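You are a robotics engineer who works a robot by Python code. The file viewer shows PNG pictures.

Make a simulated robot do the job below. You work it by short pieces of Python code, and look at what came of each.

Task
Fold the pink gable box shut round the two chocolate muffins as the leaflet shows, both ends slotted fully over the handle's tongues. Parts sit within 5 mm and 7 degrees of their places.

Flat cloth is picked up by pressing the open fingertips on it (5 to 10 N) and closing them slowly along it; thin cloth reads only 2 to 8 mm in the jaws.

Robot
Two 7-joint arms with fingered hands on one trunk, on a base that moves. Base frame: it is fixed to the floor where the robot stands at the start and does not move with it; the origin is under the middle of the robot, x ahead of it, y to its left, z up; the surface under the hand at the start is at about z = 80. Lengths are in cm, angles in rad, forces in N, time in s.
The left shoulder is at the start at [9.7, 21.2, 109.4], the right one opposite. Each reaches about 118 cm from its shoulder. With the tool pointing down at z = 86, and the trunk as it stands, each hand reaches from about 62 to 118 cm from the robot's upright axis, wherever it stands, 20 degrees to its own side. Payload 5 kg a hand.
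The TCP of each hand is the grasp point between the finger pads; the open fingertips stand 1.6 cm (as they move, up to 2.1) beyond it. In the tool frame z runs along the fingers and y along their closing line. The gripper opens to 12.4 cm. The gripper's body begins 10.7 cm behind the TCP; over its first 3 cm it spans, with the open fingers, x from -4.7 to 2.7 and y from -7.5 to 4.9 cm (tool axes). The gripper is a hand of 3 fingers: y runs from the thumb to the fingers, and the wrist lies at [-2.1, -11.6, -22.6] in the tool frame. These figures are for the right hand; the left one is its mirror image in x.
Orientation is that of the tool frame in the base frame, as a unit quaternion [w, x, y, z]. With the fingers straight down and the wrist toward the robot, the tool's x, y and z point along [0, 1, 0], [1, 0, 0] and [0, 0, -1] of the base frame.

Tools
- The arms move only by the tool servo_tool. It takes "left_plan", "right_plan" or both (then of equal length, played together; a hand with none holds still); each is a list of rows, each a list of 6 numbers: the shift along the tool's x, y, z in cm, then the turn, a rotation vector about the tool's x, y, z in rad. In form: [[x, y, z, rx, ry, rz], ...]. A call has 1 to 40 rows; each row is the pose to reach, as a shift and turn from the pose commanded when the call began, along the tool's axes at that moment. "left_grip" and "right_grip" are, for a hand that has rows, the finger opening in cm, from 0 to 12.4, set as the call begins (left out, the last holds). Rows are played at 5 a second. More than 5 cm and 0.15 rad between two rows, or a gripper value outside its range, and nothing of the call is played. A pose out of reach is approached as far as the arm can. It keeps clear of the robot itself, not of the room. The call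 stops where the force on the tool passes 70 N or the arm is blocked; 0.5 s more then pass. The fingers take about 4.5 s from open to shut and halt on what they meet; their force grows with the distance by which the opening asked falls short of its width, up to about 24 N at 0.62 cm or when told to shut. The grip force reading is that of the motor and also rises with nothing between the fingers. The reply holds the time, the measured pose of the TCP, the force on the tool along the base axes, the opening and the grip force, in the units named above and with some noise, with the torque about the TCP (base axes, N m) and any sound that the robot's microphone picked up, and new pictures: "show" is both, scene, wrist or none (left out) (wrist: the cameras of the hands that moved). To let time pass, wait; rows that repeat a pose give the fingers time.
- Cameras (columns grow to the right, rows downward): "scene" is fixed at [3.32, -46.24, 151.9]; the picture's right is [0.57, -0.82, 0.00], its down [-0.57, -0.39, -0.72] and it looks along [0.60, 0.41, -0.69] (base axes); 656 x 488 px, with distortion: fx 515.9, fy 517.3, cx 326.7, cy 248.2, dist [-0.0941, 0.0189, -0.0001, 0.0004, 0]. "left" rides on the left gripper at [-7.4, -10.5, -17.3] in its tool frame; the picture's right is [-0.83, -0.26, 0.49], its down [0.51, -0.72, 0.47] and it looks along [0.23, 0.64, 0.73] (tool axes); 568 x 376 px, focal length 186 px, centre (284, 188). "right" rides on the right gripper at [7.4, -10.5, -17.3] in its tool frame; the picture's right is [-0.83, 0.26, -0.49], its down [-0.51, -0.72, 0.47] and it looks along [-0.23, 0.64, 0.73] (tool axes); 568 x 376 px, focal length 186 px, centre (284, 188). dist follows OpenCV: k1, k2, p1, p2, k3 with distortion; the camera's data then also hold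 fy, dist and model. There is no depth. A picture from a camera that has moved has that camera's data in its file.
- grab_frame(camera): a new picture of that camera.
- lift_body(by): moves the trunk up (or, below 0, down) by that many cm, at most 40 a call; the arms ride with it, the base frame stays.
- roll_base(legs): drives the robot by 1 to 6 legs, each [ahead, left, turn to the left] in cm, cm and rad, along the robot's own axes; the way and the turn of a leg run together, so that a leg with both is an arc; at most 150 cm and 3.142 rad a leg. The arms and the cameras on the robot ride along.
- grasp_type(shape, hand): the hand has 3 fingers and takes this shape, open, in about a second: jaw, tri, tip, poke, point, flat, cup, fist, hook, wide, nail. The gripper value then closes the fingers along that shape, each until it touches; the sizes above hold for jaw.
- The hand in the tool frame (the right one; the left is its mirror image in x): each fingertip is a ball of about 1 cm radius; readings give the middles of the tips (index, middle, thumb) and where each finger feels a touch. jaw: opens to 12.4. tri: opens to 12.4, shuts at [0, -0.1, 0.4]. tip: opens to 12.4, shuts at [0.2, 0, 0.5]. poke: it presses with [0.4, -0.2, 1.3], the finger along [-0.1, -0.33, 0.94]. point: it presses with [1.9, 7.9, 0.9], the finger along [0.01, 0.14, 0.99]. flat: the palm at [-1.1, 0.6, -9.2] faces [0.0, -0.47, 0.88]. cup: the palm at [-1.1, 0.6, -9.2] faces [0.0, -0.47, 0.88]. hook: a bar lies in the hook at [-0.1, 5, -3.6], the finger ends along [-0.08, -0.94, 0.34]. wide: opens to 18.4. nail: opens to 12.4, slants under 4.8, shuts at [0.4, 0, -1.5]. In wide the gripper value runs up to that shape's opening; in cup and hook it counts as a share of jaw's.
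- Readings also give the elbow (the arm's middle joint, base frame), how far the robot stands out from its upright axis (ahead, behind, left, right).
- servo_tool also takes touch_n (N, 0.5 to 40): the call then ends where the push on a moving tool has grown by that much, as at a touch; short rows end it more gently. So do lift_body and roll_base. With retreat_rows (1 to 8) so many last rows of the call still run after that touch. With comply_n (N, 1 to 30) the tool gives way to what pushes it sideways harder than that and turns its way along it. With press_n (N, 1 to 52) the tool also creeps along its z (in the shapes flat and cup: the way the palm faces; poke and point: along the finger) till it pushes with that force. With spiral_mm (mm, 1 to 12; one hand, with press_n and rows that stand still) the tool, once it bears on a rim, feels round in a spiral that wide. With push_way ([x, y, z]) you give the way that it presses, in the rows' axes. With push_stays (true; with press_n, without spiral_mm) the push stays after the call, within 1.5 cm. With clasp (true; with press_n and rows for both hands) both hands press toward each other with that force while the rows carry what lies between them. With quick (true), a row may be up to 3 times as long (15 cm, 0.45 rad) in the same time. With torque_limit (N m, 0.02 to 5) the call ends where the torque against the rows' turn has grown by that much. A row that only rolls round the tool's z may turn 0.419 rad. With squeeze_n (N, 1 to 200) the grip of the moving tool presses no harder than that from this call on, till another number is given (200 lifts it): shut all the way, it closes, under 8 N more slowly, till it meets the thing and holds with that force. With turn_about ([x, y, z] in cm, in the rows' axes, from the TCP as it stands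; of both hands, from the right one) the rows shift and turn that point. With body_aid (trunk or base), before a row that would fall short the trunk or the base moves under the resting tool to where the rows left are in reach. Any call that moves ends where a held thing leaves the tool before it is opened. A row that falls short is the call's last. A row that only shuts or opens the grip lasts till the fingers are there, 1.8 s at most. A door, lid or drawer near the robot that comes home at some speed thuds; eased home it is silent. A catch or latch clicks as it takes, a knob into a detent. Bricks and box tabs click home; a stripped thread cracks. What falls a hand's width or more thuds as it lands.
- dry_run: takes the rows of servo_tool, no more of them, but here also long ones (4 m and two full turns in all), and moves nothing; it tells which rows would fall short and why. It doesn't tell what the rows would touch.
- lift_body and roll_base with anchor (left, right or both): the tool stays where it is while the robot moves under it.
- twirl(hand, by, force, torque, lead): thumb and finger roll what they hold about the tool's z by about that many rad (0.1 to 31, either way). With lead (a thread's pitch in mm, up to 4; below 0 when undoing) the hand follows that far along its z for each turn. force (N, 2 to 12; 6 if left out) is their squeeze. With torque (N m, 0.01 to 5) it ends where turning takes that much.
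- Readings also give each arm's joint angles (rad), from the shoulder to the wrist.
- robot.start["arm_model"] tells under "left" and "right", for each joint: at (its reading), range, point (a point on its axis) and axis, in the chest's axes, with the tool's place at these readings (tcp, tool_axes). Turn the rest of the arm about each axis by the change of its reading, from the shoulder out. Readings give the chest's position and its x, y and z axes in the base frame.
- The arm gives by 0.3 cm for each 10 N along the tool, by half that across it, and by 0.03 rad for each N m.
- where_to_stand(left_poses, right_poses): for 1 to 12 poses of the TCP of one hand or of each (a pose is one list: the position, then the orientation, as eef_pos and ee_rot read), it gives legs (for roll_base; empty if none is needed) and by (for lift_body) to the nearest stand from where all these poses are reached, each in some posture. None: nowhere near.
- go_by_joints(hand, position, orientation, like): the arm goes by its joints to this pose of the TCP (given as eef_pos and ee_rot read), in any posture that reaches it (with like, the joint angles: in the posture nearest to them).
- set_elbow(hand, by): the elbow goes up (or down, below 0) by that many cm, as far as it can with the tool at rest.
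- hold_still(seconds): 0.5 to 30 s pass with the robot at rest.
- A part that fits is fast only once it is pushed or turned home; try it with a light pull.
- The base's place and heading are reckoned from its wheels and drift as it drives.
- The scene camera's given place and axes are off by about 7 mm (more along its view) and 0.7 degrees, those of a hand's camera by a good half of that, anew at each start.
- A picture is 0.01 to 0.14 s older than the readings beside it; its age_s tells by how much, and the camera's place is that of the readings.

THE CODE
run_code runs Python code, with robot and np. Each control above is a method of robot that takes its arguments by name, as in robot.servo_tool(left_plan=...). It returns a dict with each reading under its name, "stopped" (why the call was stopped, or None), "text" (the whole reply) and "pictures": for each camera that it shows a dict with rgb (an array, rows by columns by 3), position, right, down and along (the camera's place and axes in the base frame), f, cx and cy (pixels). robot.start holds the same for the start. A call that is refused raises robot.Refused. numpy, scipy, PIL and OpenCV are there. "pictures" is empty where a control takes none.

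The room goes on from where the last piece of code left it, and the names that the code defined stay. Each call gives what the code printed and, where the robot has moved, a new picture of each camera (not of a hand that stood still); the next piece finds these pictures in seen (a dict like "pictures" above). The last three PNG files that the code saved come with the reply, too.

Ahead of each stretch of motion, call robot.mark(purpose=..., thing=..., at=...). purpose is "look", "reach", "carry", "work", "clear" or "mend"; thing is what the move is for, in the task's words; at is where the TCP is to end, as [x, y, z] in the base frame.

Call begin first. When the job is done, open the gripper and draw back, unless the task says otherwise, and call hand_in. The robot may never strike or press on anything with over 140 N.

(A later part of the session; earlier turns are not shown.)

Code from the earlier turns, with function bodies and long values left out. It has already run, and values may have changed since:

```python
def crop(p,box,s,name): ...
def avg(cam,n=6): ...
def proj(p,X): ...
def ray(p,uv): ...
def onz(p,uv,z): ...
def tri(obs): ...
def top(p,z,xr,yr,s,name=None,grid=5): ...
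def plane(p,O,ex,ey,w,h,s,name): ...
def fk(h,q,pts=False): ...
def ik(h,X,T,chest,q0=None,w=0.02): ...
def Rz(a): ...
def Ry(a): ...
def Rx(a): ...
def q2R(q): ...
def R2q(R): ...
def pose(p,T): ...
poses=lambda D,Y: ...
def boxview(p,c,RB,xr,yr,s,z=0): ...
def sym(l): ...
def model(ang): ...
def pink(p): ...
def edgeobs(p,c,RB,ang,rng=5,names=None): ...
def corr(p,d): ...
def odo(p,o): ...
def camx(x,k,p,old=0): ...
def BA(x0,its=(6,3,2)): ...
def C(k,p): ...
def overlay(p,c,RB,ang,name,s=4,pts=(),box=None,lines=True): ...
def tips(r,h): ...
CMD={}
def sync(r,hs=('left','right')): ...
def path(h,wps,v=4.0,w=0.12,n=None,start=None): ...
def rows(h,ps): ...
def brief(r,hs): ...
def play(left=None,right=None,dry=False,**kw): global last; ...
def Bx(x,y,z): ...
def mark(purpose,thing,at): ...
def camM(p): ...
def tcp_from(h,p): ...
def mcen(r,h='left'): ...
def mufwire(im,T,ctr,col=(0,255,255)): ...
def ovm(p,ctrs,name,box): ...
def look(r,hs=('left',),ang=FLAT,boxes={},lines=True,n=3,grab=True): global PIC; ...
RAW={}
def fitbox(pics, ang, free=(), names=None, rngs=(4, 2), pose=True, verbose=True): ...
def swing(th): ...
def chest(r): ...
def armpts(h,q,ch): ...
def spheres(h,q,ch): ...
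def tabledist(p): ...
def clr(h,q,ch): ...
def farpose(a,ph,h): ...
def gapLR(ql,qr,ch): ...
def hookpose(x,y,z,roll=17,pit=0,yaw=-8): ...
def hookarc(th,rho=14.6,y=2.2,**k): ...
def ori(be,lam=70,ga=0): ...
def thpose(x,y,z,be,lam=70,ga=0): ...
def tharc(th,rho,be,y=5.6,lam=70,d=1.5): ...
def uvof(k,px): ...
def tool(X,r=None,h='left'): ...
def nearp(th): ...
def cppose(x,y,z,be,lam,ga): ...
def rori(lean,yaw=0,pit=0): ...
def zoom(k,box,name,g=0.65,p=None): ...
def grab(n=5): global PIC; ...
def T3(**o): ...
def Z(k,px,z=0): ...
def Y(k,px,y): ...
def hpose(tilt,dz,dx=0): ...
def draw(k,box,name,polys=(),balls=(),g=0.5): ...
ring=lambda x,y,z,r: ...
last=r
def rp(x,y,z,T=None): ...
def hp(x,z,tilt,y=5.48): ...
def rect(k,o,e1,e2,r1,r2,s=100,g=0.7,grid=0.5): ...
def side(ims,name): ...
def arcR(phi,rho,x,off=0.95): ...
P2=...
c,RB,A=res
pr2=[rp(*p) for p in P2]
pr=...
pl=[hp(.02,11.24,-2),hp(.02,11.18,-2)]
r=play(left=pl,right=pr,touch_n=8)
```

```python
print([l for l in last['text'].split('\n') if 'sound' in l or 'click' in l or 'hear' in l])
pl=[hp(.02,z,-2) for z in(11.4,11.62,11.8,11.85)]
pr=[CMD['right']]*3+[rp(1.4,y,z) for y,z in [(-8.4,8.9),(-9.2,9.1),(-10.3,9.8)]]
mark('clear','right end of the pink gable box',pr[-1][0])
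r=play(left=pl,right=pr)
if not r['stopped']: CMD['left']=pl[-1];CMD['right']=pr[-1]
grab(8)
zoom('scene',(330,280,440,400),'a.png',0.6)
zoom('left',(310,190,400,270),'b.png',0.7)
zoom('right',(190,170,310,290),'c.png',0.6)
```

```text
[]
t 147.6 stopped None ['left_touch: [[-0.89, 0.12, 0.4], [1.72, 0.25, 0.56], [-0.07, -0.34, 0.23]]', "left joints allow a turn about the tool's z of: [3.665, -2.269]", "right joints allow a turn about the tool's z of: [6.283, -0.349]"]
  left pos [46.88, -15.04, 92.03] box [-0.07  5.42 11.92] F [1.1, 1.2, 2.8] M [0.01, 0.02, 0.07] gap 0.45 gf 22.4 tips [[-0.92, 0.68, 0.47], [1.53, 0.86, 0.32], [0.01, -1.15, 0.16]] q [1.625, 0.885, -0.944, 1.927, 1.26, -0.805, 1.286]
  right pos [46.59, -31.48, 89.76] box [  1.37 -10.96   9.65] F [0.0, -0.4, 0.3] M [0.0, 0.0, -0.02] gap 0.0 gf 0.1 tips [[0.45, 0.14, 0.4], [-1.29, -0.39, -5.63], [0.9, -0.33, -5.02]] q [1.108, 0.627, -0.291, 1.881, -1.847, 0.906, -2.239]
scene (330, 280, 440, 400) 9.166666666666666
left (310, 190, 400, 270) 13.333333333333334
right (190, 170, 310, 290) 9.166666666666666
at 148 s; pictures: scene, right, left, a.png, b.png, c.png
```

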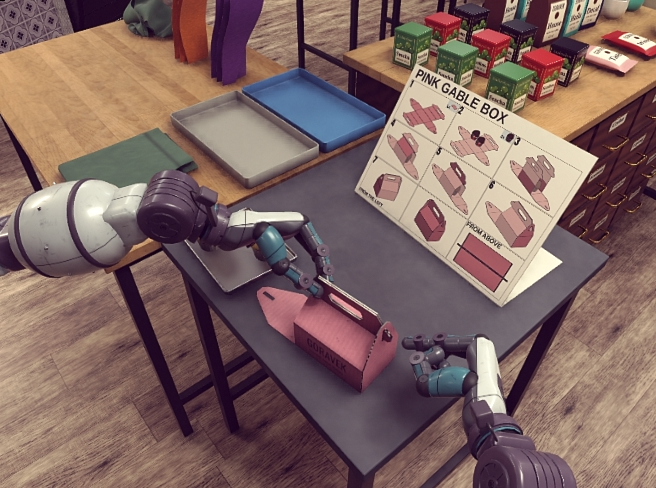

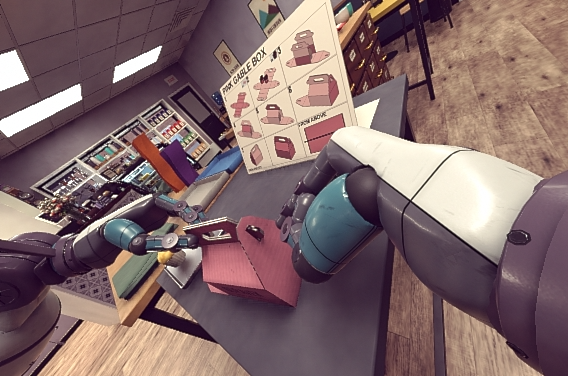

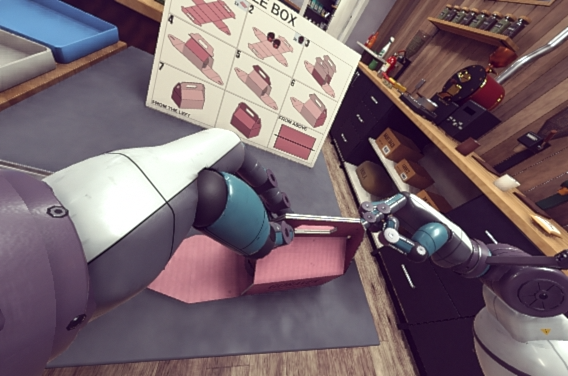

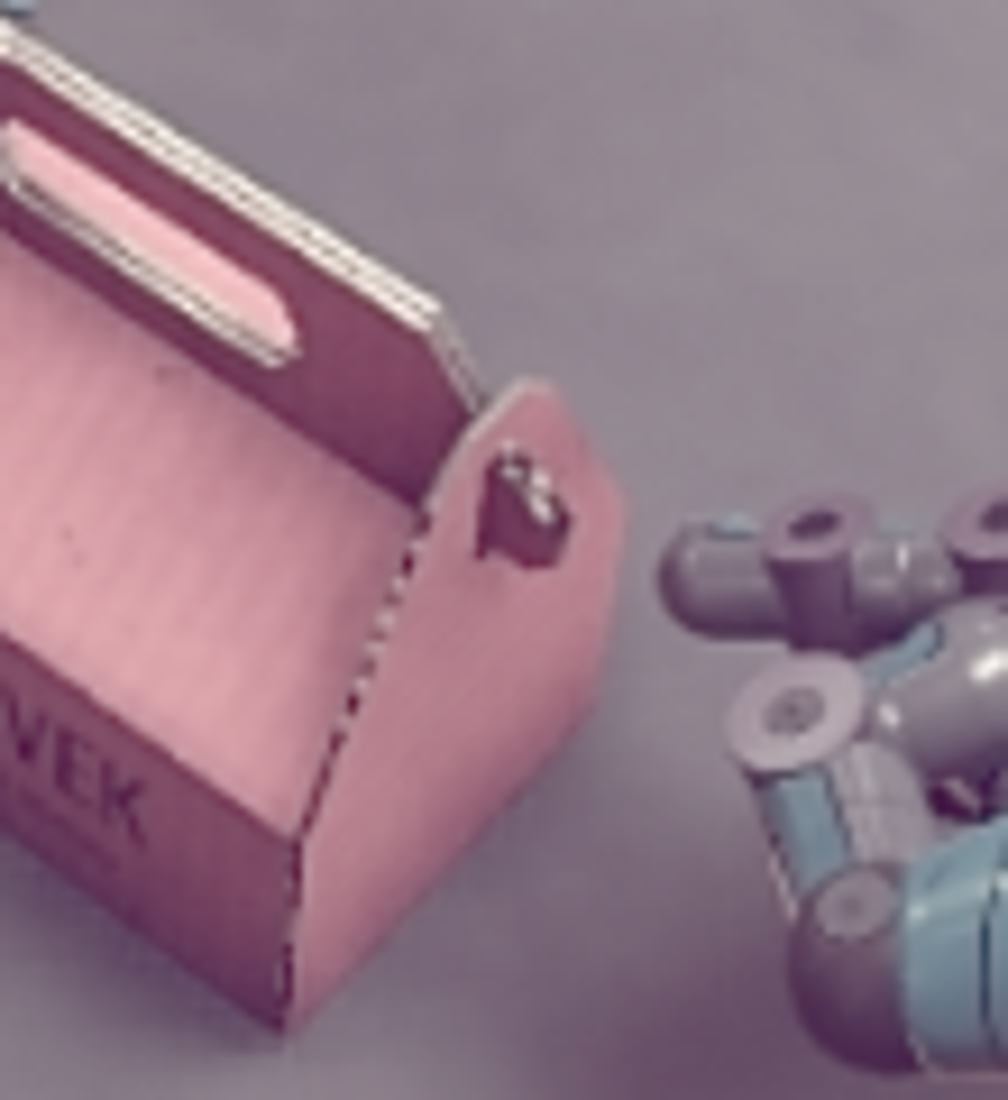

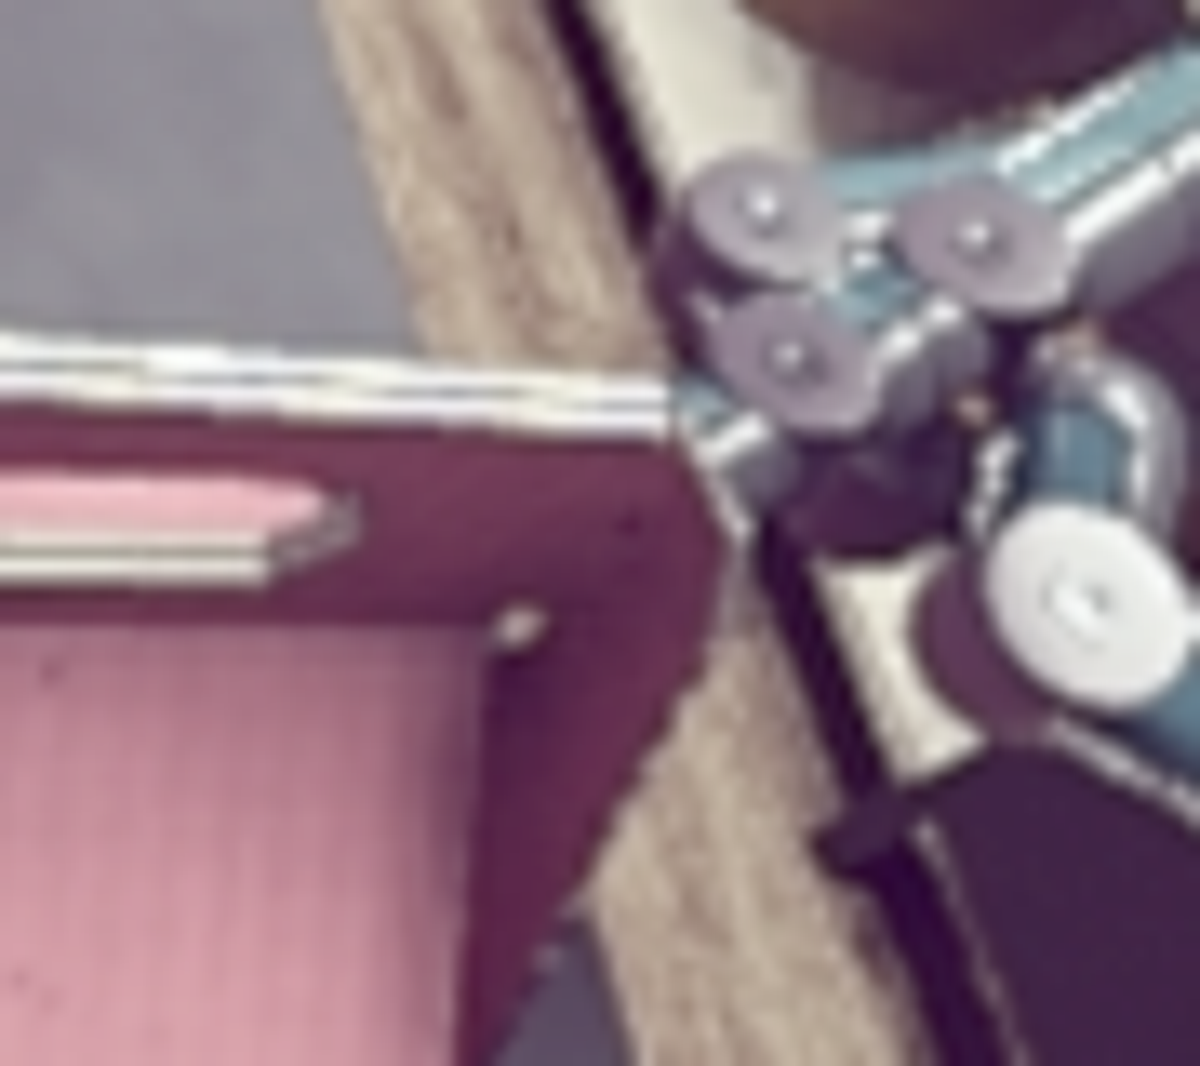

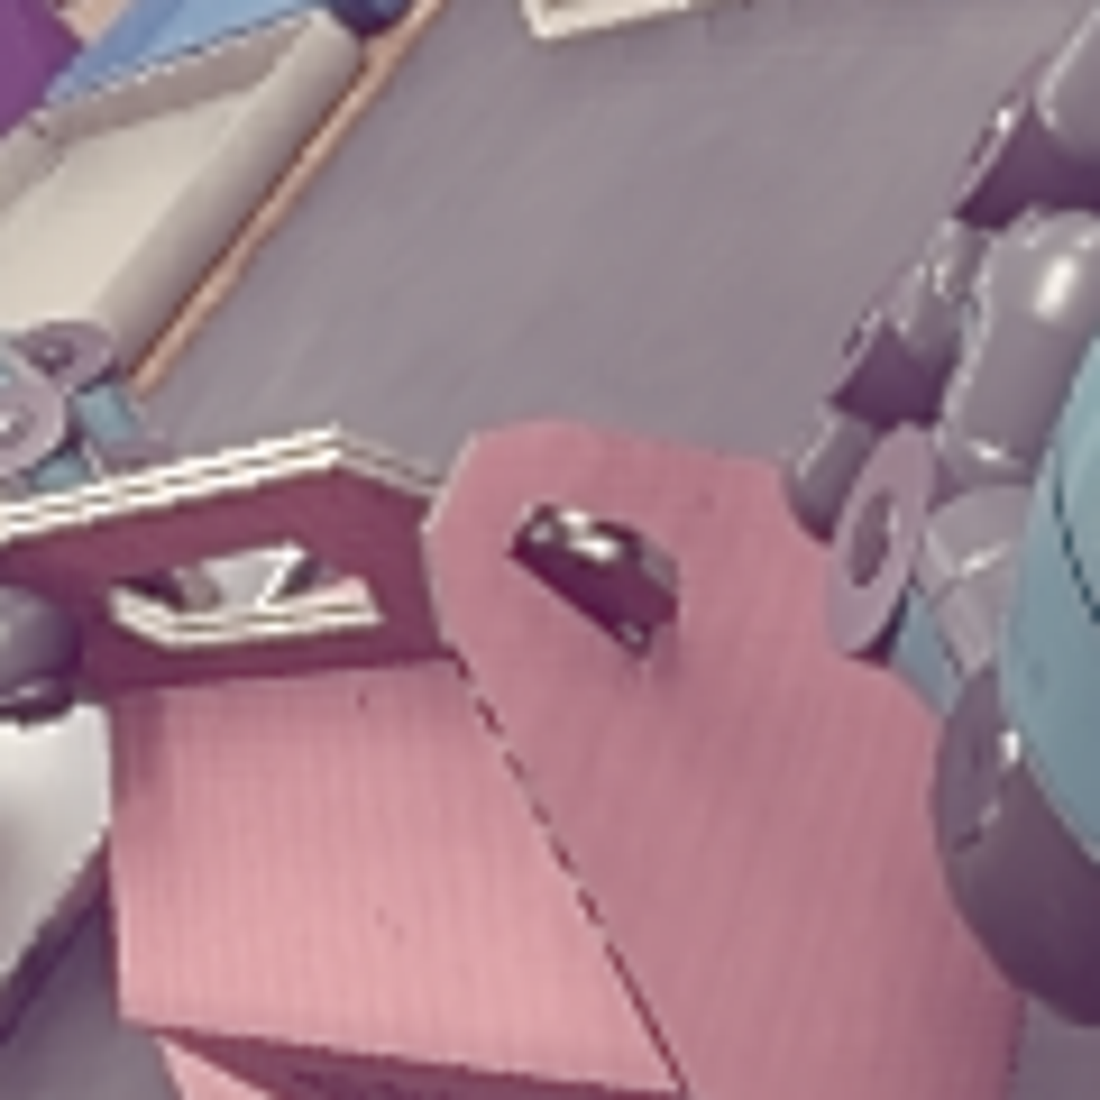

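```python
A=[90,141,90,88,141,90,0,90]
c,RB,A=fitbox([PIC[k] for k in PIC],A,names=('L','R','n0','n1'),free=(3,4,7))
print('handle top R',T3(scene=(436,316),left=(665,407),right=(338,440)))
ch=chest(last);q=np.array(last['right_joint angles']);ql=np.array(last['left_joint angles'])
W1=[(Bx(0.9,-11.6,14.0),rori(58))]
W2=[(Bx(0.3,-8.0,17.2),rori(44)),(Bx(0,-4.2,16.4),rori(31)),(Bx(0,-2.6,13.45),rori(27))]
W2_=W2;W2=4.45
for X,T in W1+W2_:
    q,e,m=ik('right',X,T,ch,q);print(q,round(e,3),round(m,2),clr('right',q,ch),gapLR(ql,q,ch))
p1=path('right',W1,v=2.5,w=0.1);p2=path('right',W2_,v=1.2,w=0.06,start=p1[-1]);print(len(p1),len(p2))
play(right=p1+p2,dry=True)
qr=q
TIPL=np.array([-0.46,0.13,0.44])
def lp(x,y,z,lean=65,yaw=40):
    T=ori(0,lean,yaw);return (Bx(x,y,z)-T@TIPL,T)
q=ql
for a in [(0,12,15,58,10),(0,22,8,62,35),(0,19,2.3,62,40),(0,19,2.3,62,30),(0,17,7,68,30),(1,10,8.6,68,15),(1,8.2,8.8,68,10)]:
    X,T=lp(*a);q,e,m=ik('left',X,T,ch,q);print(a,q,round(e,3),round(m,2),clr('left',q,ch),gapLR(q,qr,ch))
```

```text
fit [ 46.38 -20.48  80.11] -6.75 [ 90.   141.    90.    89.6  134.81  90.     0.    90.39] n [45, 33, 39] inl 74
handle top R (array([ 0.15, -5.58, 13.98]), [array([-0. , -0.7]), array([ 0.4, -0. ]), array([0.6, 0.8])])
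[ 1.32  0.81 -0.49  1.95 -1.9   0.94 -2.05] 0.0 0.57 (np.float64(23.3), np.float64(53.0)) 18.8
[ 1.63  0.84 -0.78  1.98 -2.01  1.09 -1.89] 0.001 0.53 (np.float64(26.3), np.float64(49.9)) 15.5
[ 2.03  0.83 -1.24  1.98 -2.04  1.11 -1.75] 0.0 0.54 (np.float64(28.1), np.float64(44.4)) 11.2
[ 2.07  0.8  -1.34  1.97 -2.09  1.12 -1.71] 0.0 0.54 (np.float64(26.1), np.float64(40.7)) 8.7
2 11
dry 13 every row is in reach
right fingertips at the last pose, as now bent (base frame): [[46.3, -22.5, 93.5], [45.3, -26.8, 98.0], [45.6, -24.6, 98.4]]
(0, 12, 15, 58, 10) [ 1.44  0.97 -0.71  2.01  1.14 -0.79  1.36] 0.0 0.5 (np.float64(20.7), np.float64(19.4)) 15.2
(0, 22, 8, 62, 35) [ 1.    0.94 -0.39  2.13  0.55 -0.85  1.82] 0.0 0.38 (np.float64(16.6), np.float64(18.7)) 24.0
(0, 19, 2.3, 62, 40) [ 0.85  0.64 -0.26  2.14  0.33 -0.96  1.69] 0.0 0.37 (np.float64(12.9), np.float64(18.4)) 22.9
(0, 19, 2.3, 62, 30) [ 0.85  0.64 -0.19  2.07  0.63 -0.89  1.4 ] 0.0 0.44 (np.float64(11.8), np.float64(15.7)) 23.7
(0, 17, 7, 68, 30) [ 0.87  0.58 -0.15  2.11  0.63 -0.9   1.43] 0.0 0.4 (np.float64(13.5), np.float64(17.1)) 20.2
(1, 10, 8.6, 68, 15) [ 1.05  0.65 -0.33  2.    0.93 -0.82  1.26] 0.0 0.51 (np.float64(11.5), np.float64(14.0)) 14.3
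(1, 8.2, 8.8, 68, 10) [ 1.12  0.7  -0.43  1.96  1.06 -0.77  1.2 ] 0.0 0.55 (np.float64(10.9), np.float64(12.9)) 12.9
at 148 s; pictures: scene
```

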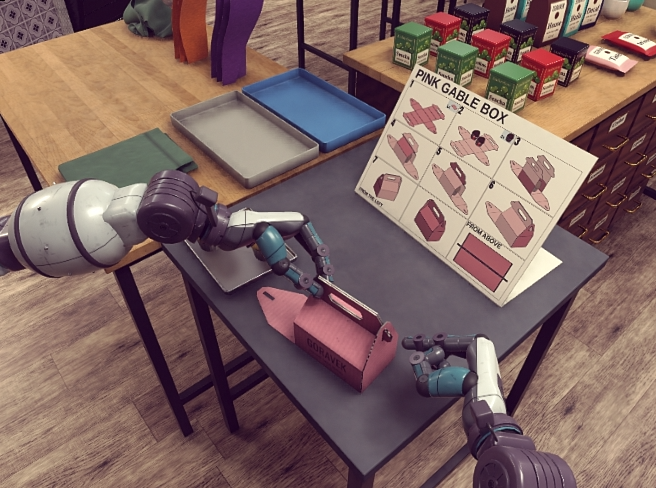

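```python
W2_=[(Bx(0.4,-8.0,17.0),rori(44)),(Bx(0.1,-4.2,16.2),rori(31)),(Bx(0.1,-2.6,13.5),rori(27))]
mark('reach','handle of the pink gable box',W2_[-1][0])
r=play(right=path('right',W1,n=3))
r=robot.grasp_type(shape='jaw',hand='right');last=r
p2=path('right',W2_,n=14)
r=play(right=p2,right_grip=2.4,squeeze_n=20)
print([RB.T@(t-c) for t in tips(r,'right')])
grab(4)
zoom('scene',(280,230,460,400),'a.png',0.6)
zoom('left',(260,160,420,290),'b.png',0.7)
zoom('right',(190,150,370,330),'c.png',0.6)
```

```text
t 148.6 stopped None ['left_touch: [[-0.7, 0.18, 0.43], [1.55, 0.3, 0.34], [-0.07, -0.28, 0.17]]', "right joints allow a turn about the tool's z of: [5.76, -0.524]"]
  right pos [45.84, -32.37, 94.22] box [  0.86 -11.87  14.11] F [-0.8, -0.5, -0.1] M [0.01, 0.01, 0.0] gap 0.0 gf 0.1 tips [[0.45, 0.14, 0.4], [-1.36, -0.32, -5.67], [0.9, -0.33, -5.02]] q [1.241, 0.693, -0.346, 1.946, -1.958, 1.059, -2.103]
t 152.9 stopped None ['left_touch: [[-0.7, 0.06, 0.41], [1.55, 0.16, 0.23], [-0.02, -0.26, 0.22]]', "right joints allow a turn about the tool's z of: [5.76, -0.873]"]
  right pos [46.18, -23.15, 93.7] box [ 0.11 -2.67 13.59] F [0.3, -0.4, -1.4] M [0.01, 0.03, 0.01] gap 2.49 gf 0.2 tips [[0.78, 2.04, 0.49], [-1.62, 2.26, 0.33], [0.02, -2.28, 0.31]] q [1.595, 0.565, -0.707, 1.967, -2.297, 1.497, -1.991]
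[array([ 2.15, -1.75, 13.51]), array([ 2.37, -3.97, 12.56]), array([-2.17, -2.51, 13.32])]
scene (280, 230, 460, 400) 6.470588235294118
left (260, 160, 420, 290) 7.5
right (190, 150, 370, 330) 6.111111111111111
at 153 s; pictures: scene, right, a.png, b.png, c.png
```

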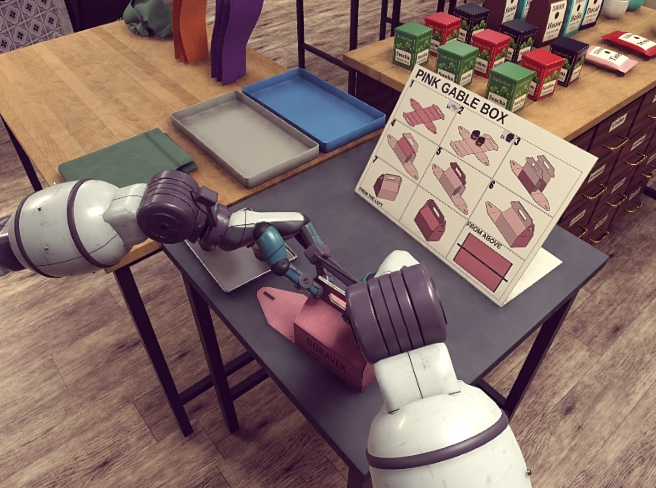

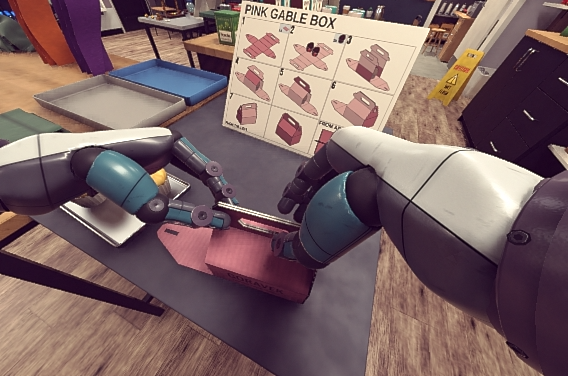

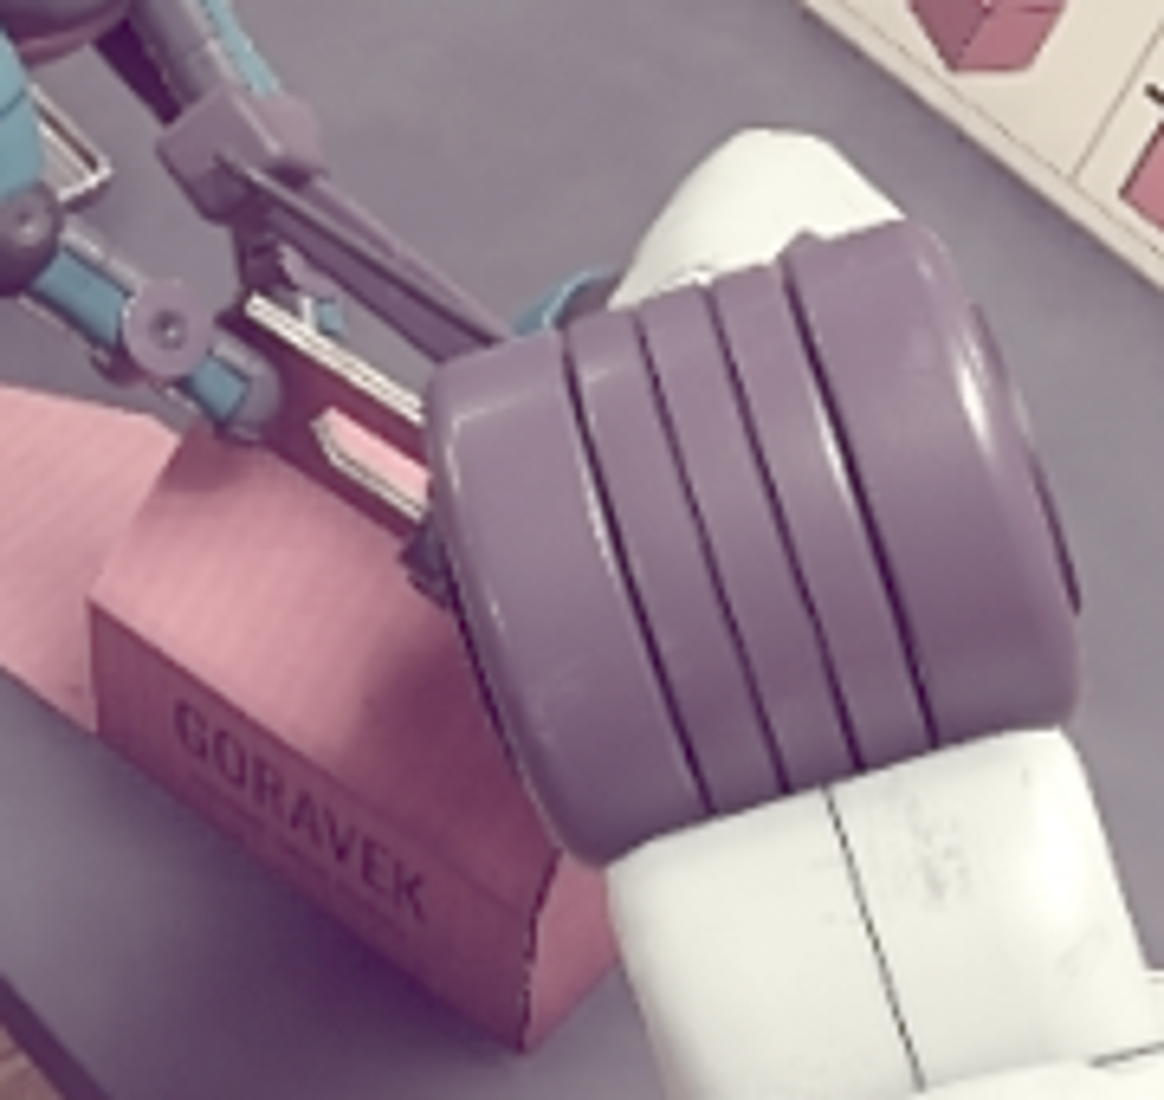

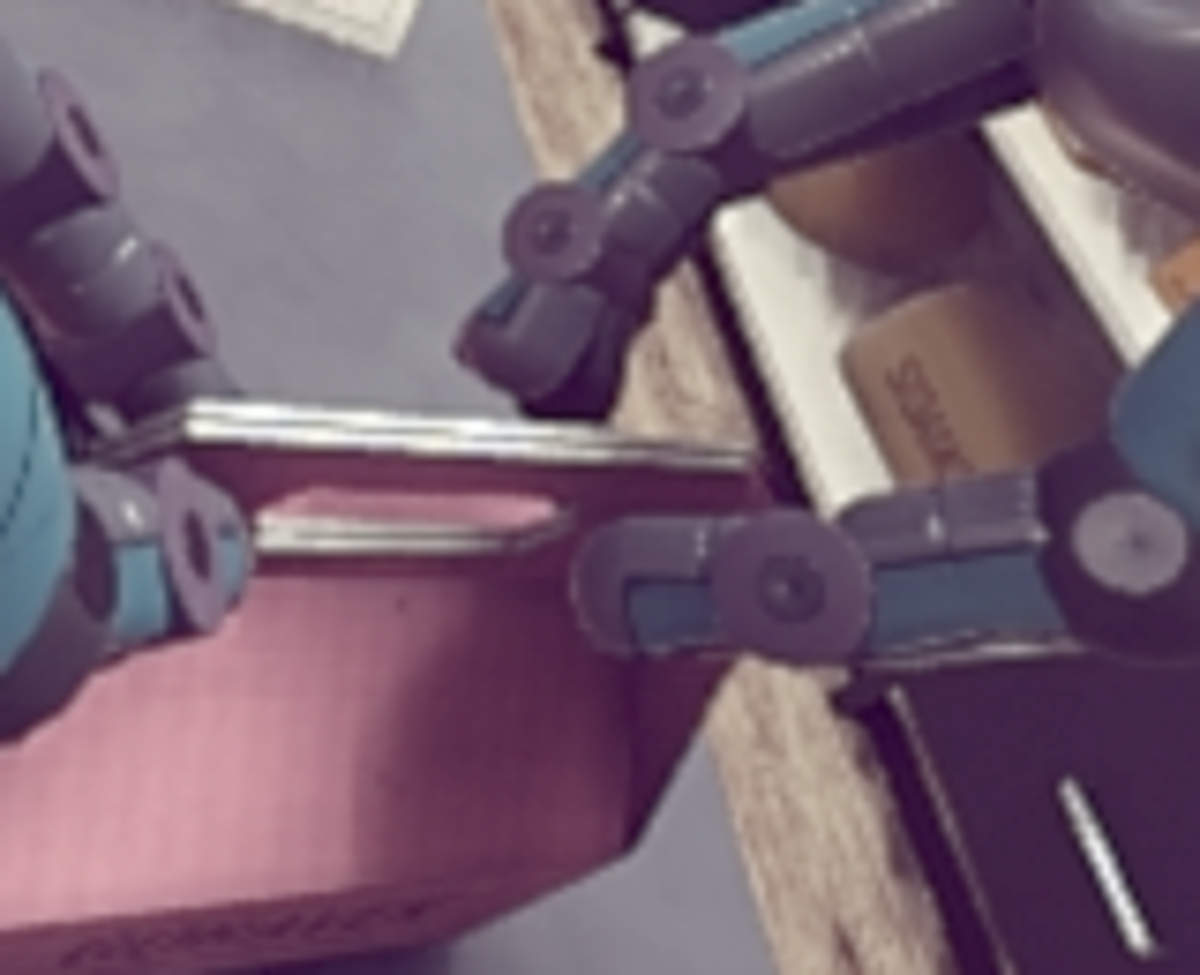

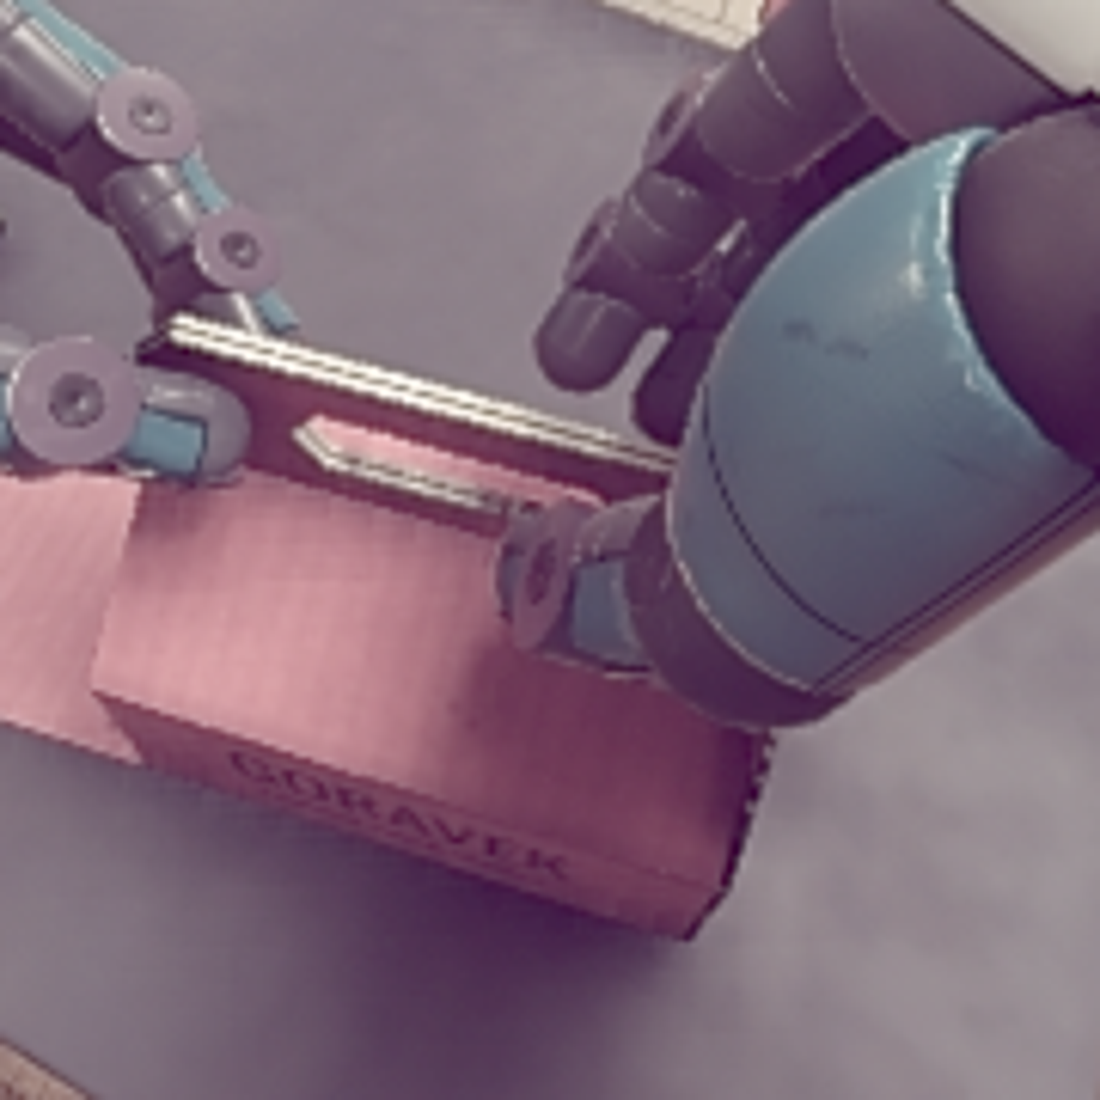

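```python
print('index',T3(left=(513,345),right=(580,346)))
print('top L',T3(left=(188,420),right=(173,326),scene=(250,302)))
for h in('left','right'):
    v=tcp_from(h,RAW[h]);v=v[0] if isinstance(v,tuple) else v;print(h,RB.T@(v-c))
side([rect(k,(0,0,13.95),(0,-1,0),(1,0,0),(-7,7),(-3.5,3.5),45) for k in('left','right')],'a.png')
```

```text
index (array([ 2.33, -1.58, 13.4 ]), [array([ 0. , -0.3]), array([-0.1,  0.4])])
top L (array([ 0.02,  5.66, 13.92]), [array([-0.1, -0.4]), array([0.7, 0.9]), array([-0.4, -0.6])])
left [-0.1   5.44 12.05]
right [ 0.11 -2.76 13.47]
at 153 s; pictures: a.png
```

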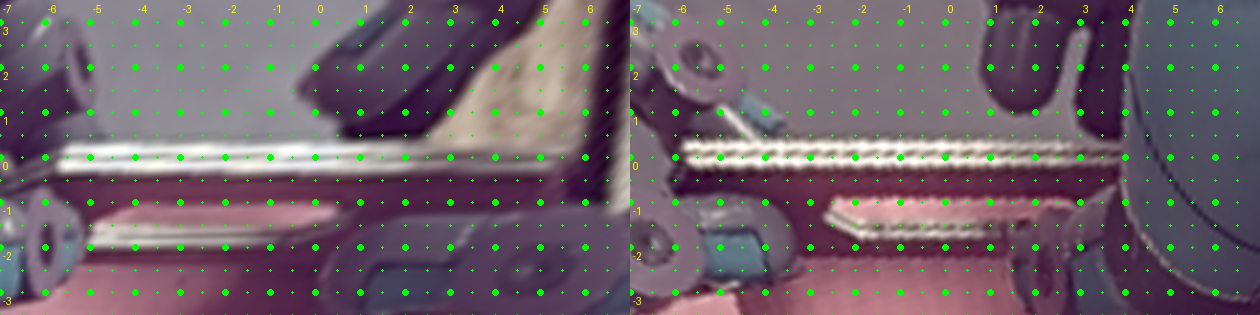

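```python
G=(Bx(0.1,-2.6,13.4),rori(27))
mark('reach','handle of the pink gable box',G[0])
r=play(right=[G]*4,right_grip=0,squeeze_n=20)
print([RB.T@(t-c) for t in tips(r,'right')],r['left_wrist_force'])
grab(3)
zoom('left',(260,160,420,290),'b.png',0.7)
zoom('right',(190,150,370,330),'c.png',0.6)
```

```text
t 154.2 stopped None ['left_touch: [[-0.72, 0.04, 0.41], [1.56, 0.19, 0.3], [-0.05, -0.3, 0.22]]', 'right_touch: [[0.93, 0.01, 0.48], [-1.47, -0.1, 0.52], [-0.07, -0.4, 0.35]]', "right joints allow a turn about the tool's z of: [5.76, -0.873]"]
  right pos [46.12, -23.14, 93.6] box [ 0.05 -2.67 13.49] F [0.4, -1.4, 0.7] M [0.0, -0.02, -0.02] gap 0.0 gf 13.9 tips [[0.8, 0.78, 0.48], [-1.57, 0.7, 0.55], [0.02, -1.37, 0.38]] q [1.595, 0.567, -0.709, 1.969, -2.3, 1.497, -1.991]
[array([ 0.83, -1.74, 13.42]), array([ 0.76, -3.82, 12.29]), array([-1.32, -2.48, 13.16])] [0.1, -0.3, 3.9]
left (260, 160, 420, 290) 7.5
right (190, 150, 370, 330) 6.111111111111111
at 154 s; pictures: scene, right, b.png, c.png
```

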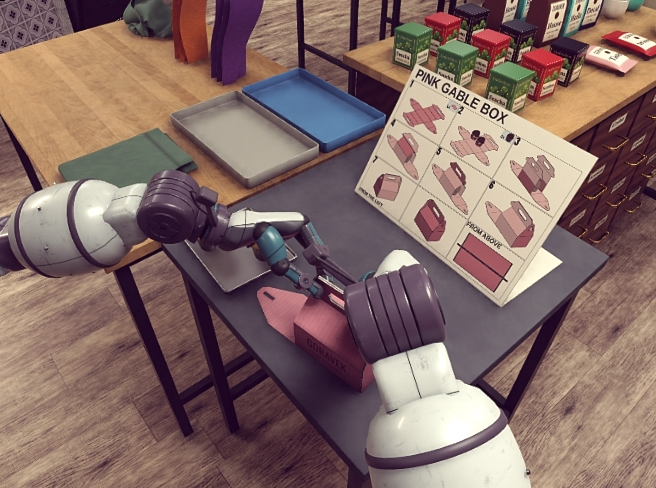

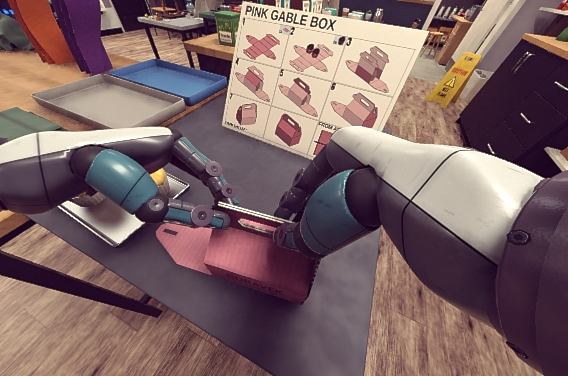

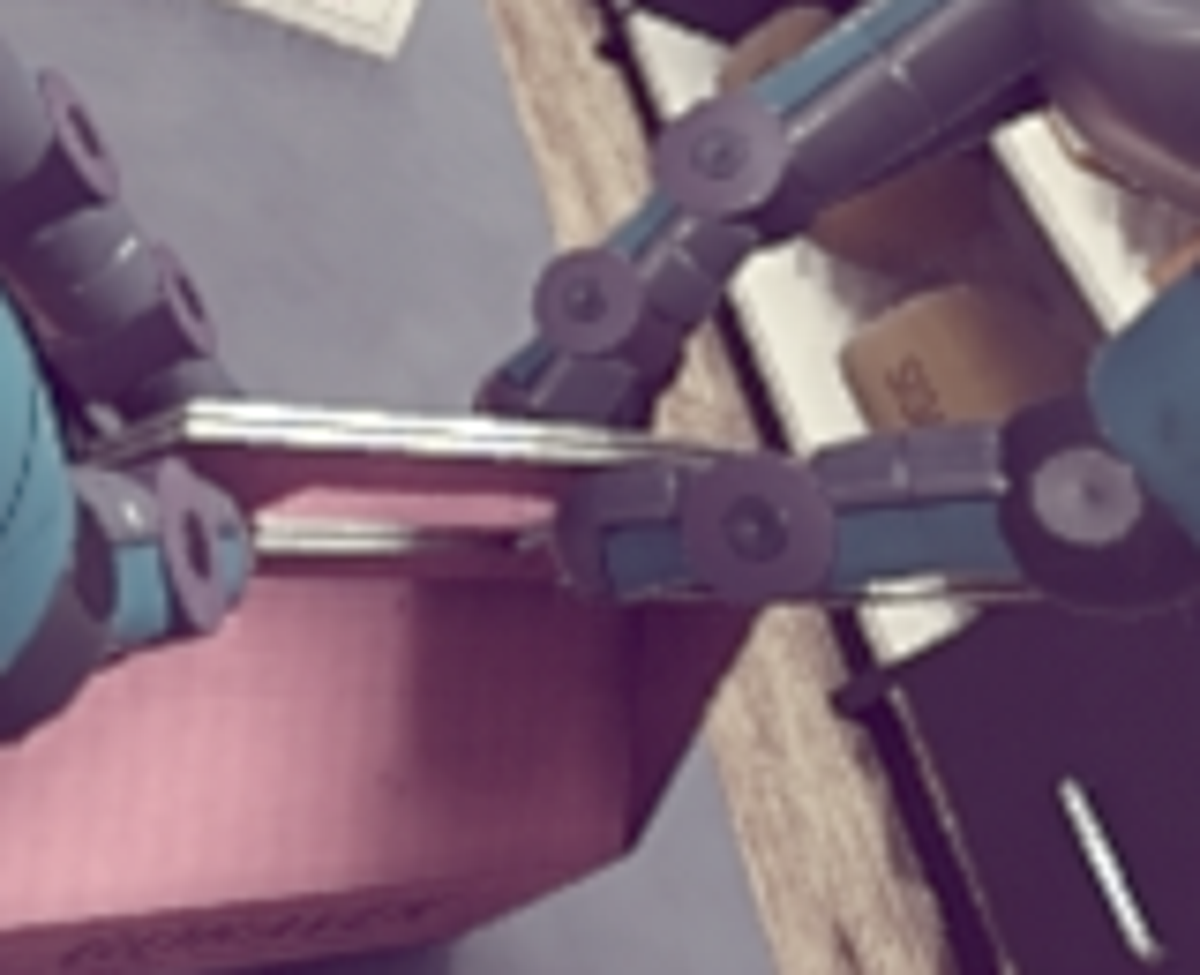

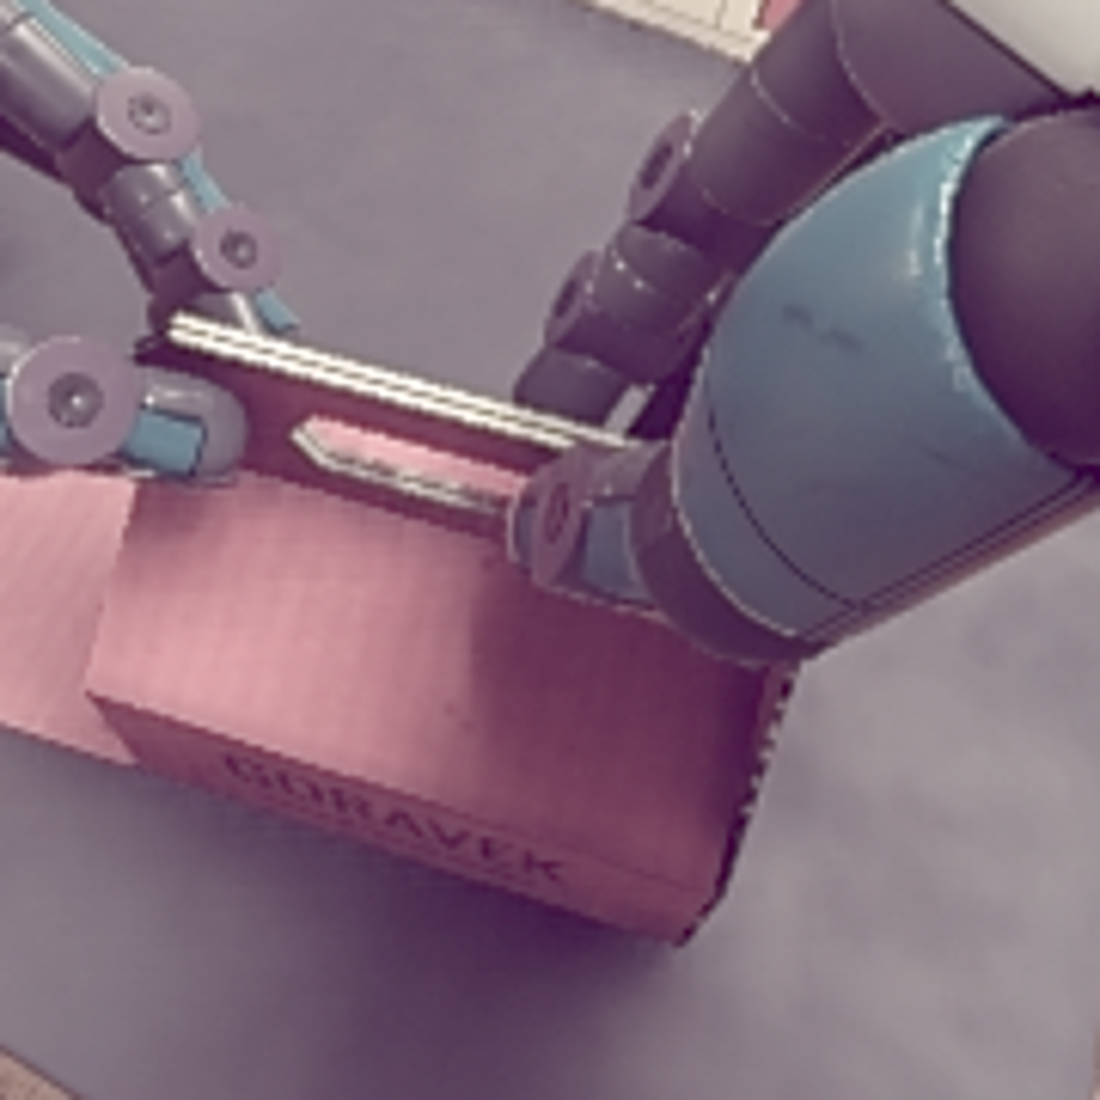

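```python
WL=[(Bx(-0.2,9.3,13.4),ori(-3,56,5)),(Bx(-2,17,12.5),ori(0,60,22))]
pl=[CMD['left']]*3+path('left',WL,v=2.2,w=0.08)
t=play(left=pl,dry=True)
if 'every row' in t:
    mark('clear','handle of the pink gable box',pl[-1][0])
    r=play(left=pl,left_grip=4.0)
    mark('reach','left end of the pink gable box',lp(0,19,3.6)[0])
    r=robot.grasp_type(shape='poke',hand='left');last=r;brief(r,('left','right'))
    grab(5)
    zoom('scene',(170,200,400,400),'a.png',0.6)
    zoom('left',(220,150,420,330),'b.png',0.7)
    zoom('right',(30,130,370,330),'c.png',0.6)
```

```text
dry 9 every row is in reach
left fingertips at the last pose, as now bent (base frame): [[47.3, -4.0, 93.1], [47.2, -2.7, 91.2], [45.5, -3.9, 92.5]]
t 157.8 stopped None ['right_touch: [[0.87, 0.09, 0.41], [-1.5, 0.02, 0.4], [0.05, -0.17, 0.32]]', "left joints allow a turn about the tool's z of: [6.283, -1.92]"]
  left pos [46.36, -3.48, 92.67] box [-2.02 16.88 12.56] F [0.0, 0.3, 0.1] M [0.01, 0.0, -0.02] gap 3.97 gf 0.0 tips [[-0.89, 3.04, 0.5], [1.55, 2.96, 0.41], [0.04, -3.12, 0.35]] q [1.391, 1.114, -0.785, 2.129, 0.806, -0.696, 1.785]
t 159.4 stopped None ['right_touch: [[0.83, 0.11, 0.33], [-1.56, 0.07, 0.37], [0.05, -0.22, 0.27]]']
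  left pos [46.34, -3.46, 92.66] box [-2.04 16.9  12.55] F [0.4, -1.3, -0.1] M [0.02, 0.0, 0.01] gap 0.01 gf 0.0 tips [[-0.29, 1.19, 0.61], [1.31, -0.37, -5.39], [-5.19, 4.51, -3.69]] q [1.391, 1.114, -0.785, 2.129, 0.808, -0.696, 1.784]
  right pos [46.28, -22.92, 93.59] box [ 0.19 -2.43 13.48] F [1.3, -0.1, -0.6] M [-0.01, 0.0, -0.01] gap 0.11 gf 20.2 tips [[0.9, 0.77, 0.34], [-1.59, 0.91, 0.45], [0.05, -1.01, 0.32]] q [1.593, 0.567, -0.71, 1.969, -2.302, 1.496, -1.991]
scene (170, 200, 400, 400) 5.217391304347826
left (220, 150, 420, 330) 6.0
right (30, 130, 370, 330) 3.5294117647058822
at 159 s; pictures: scene, left, a.png, b.png, c.png
```

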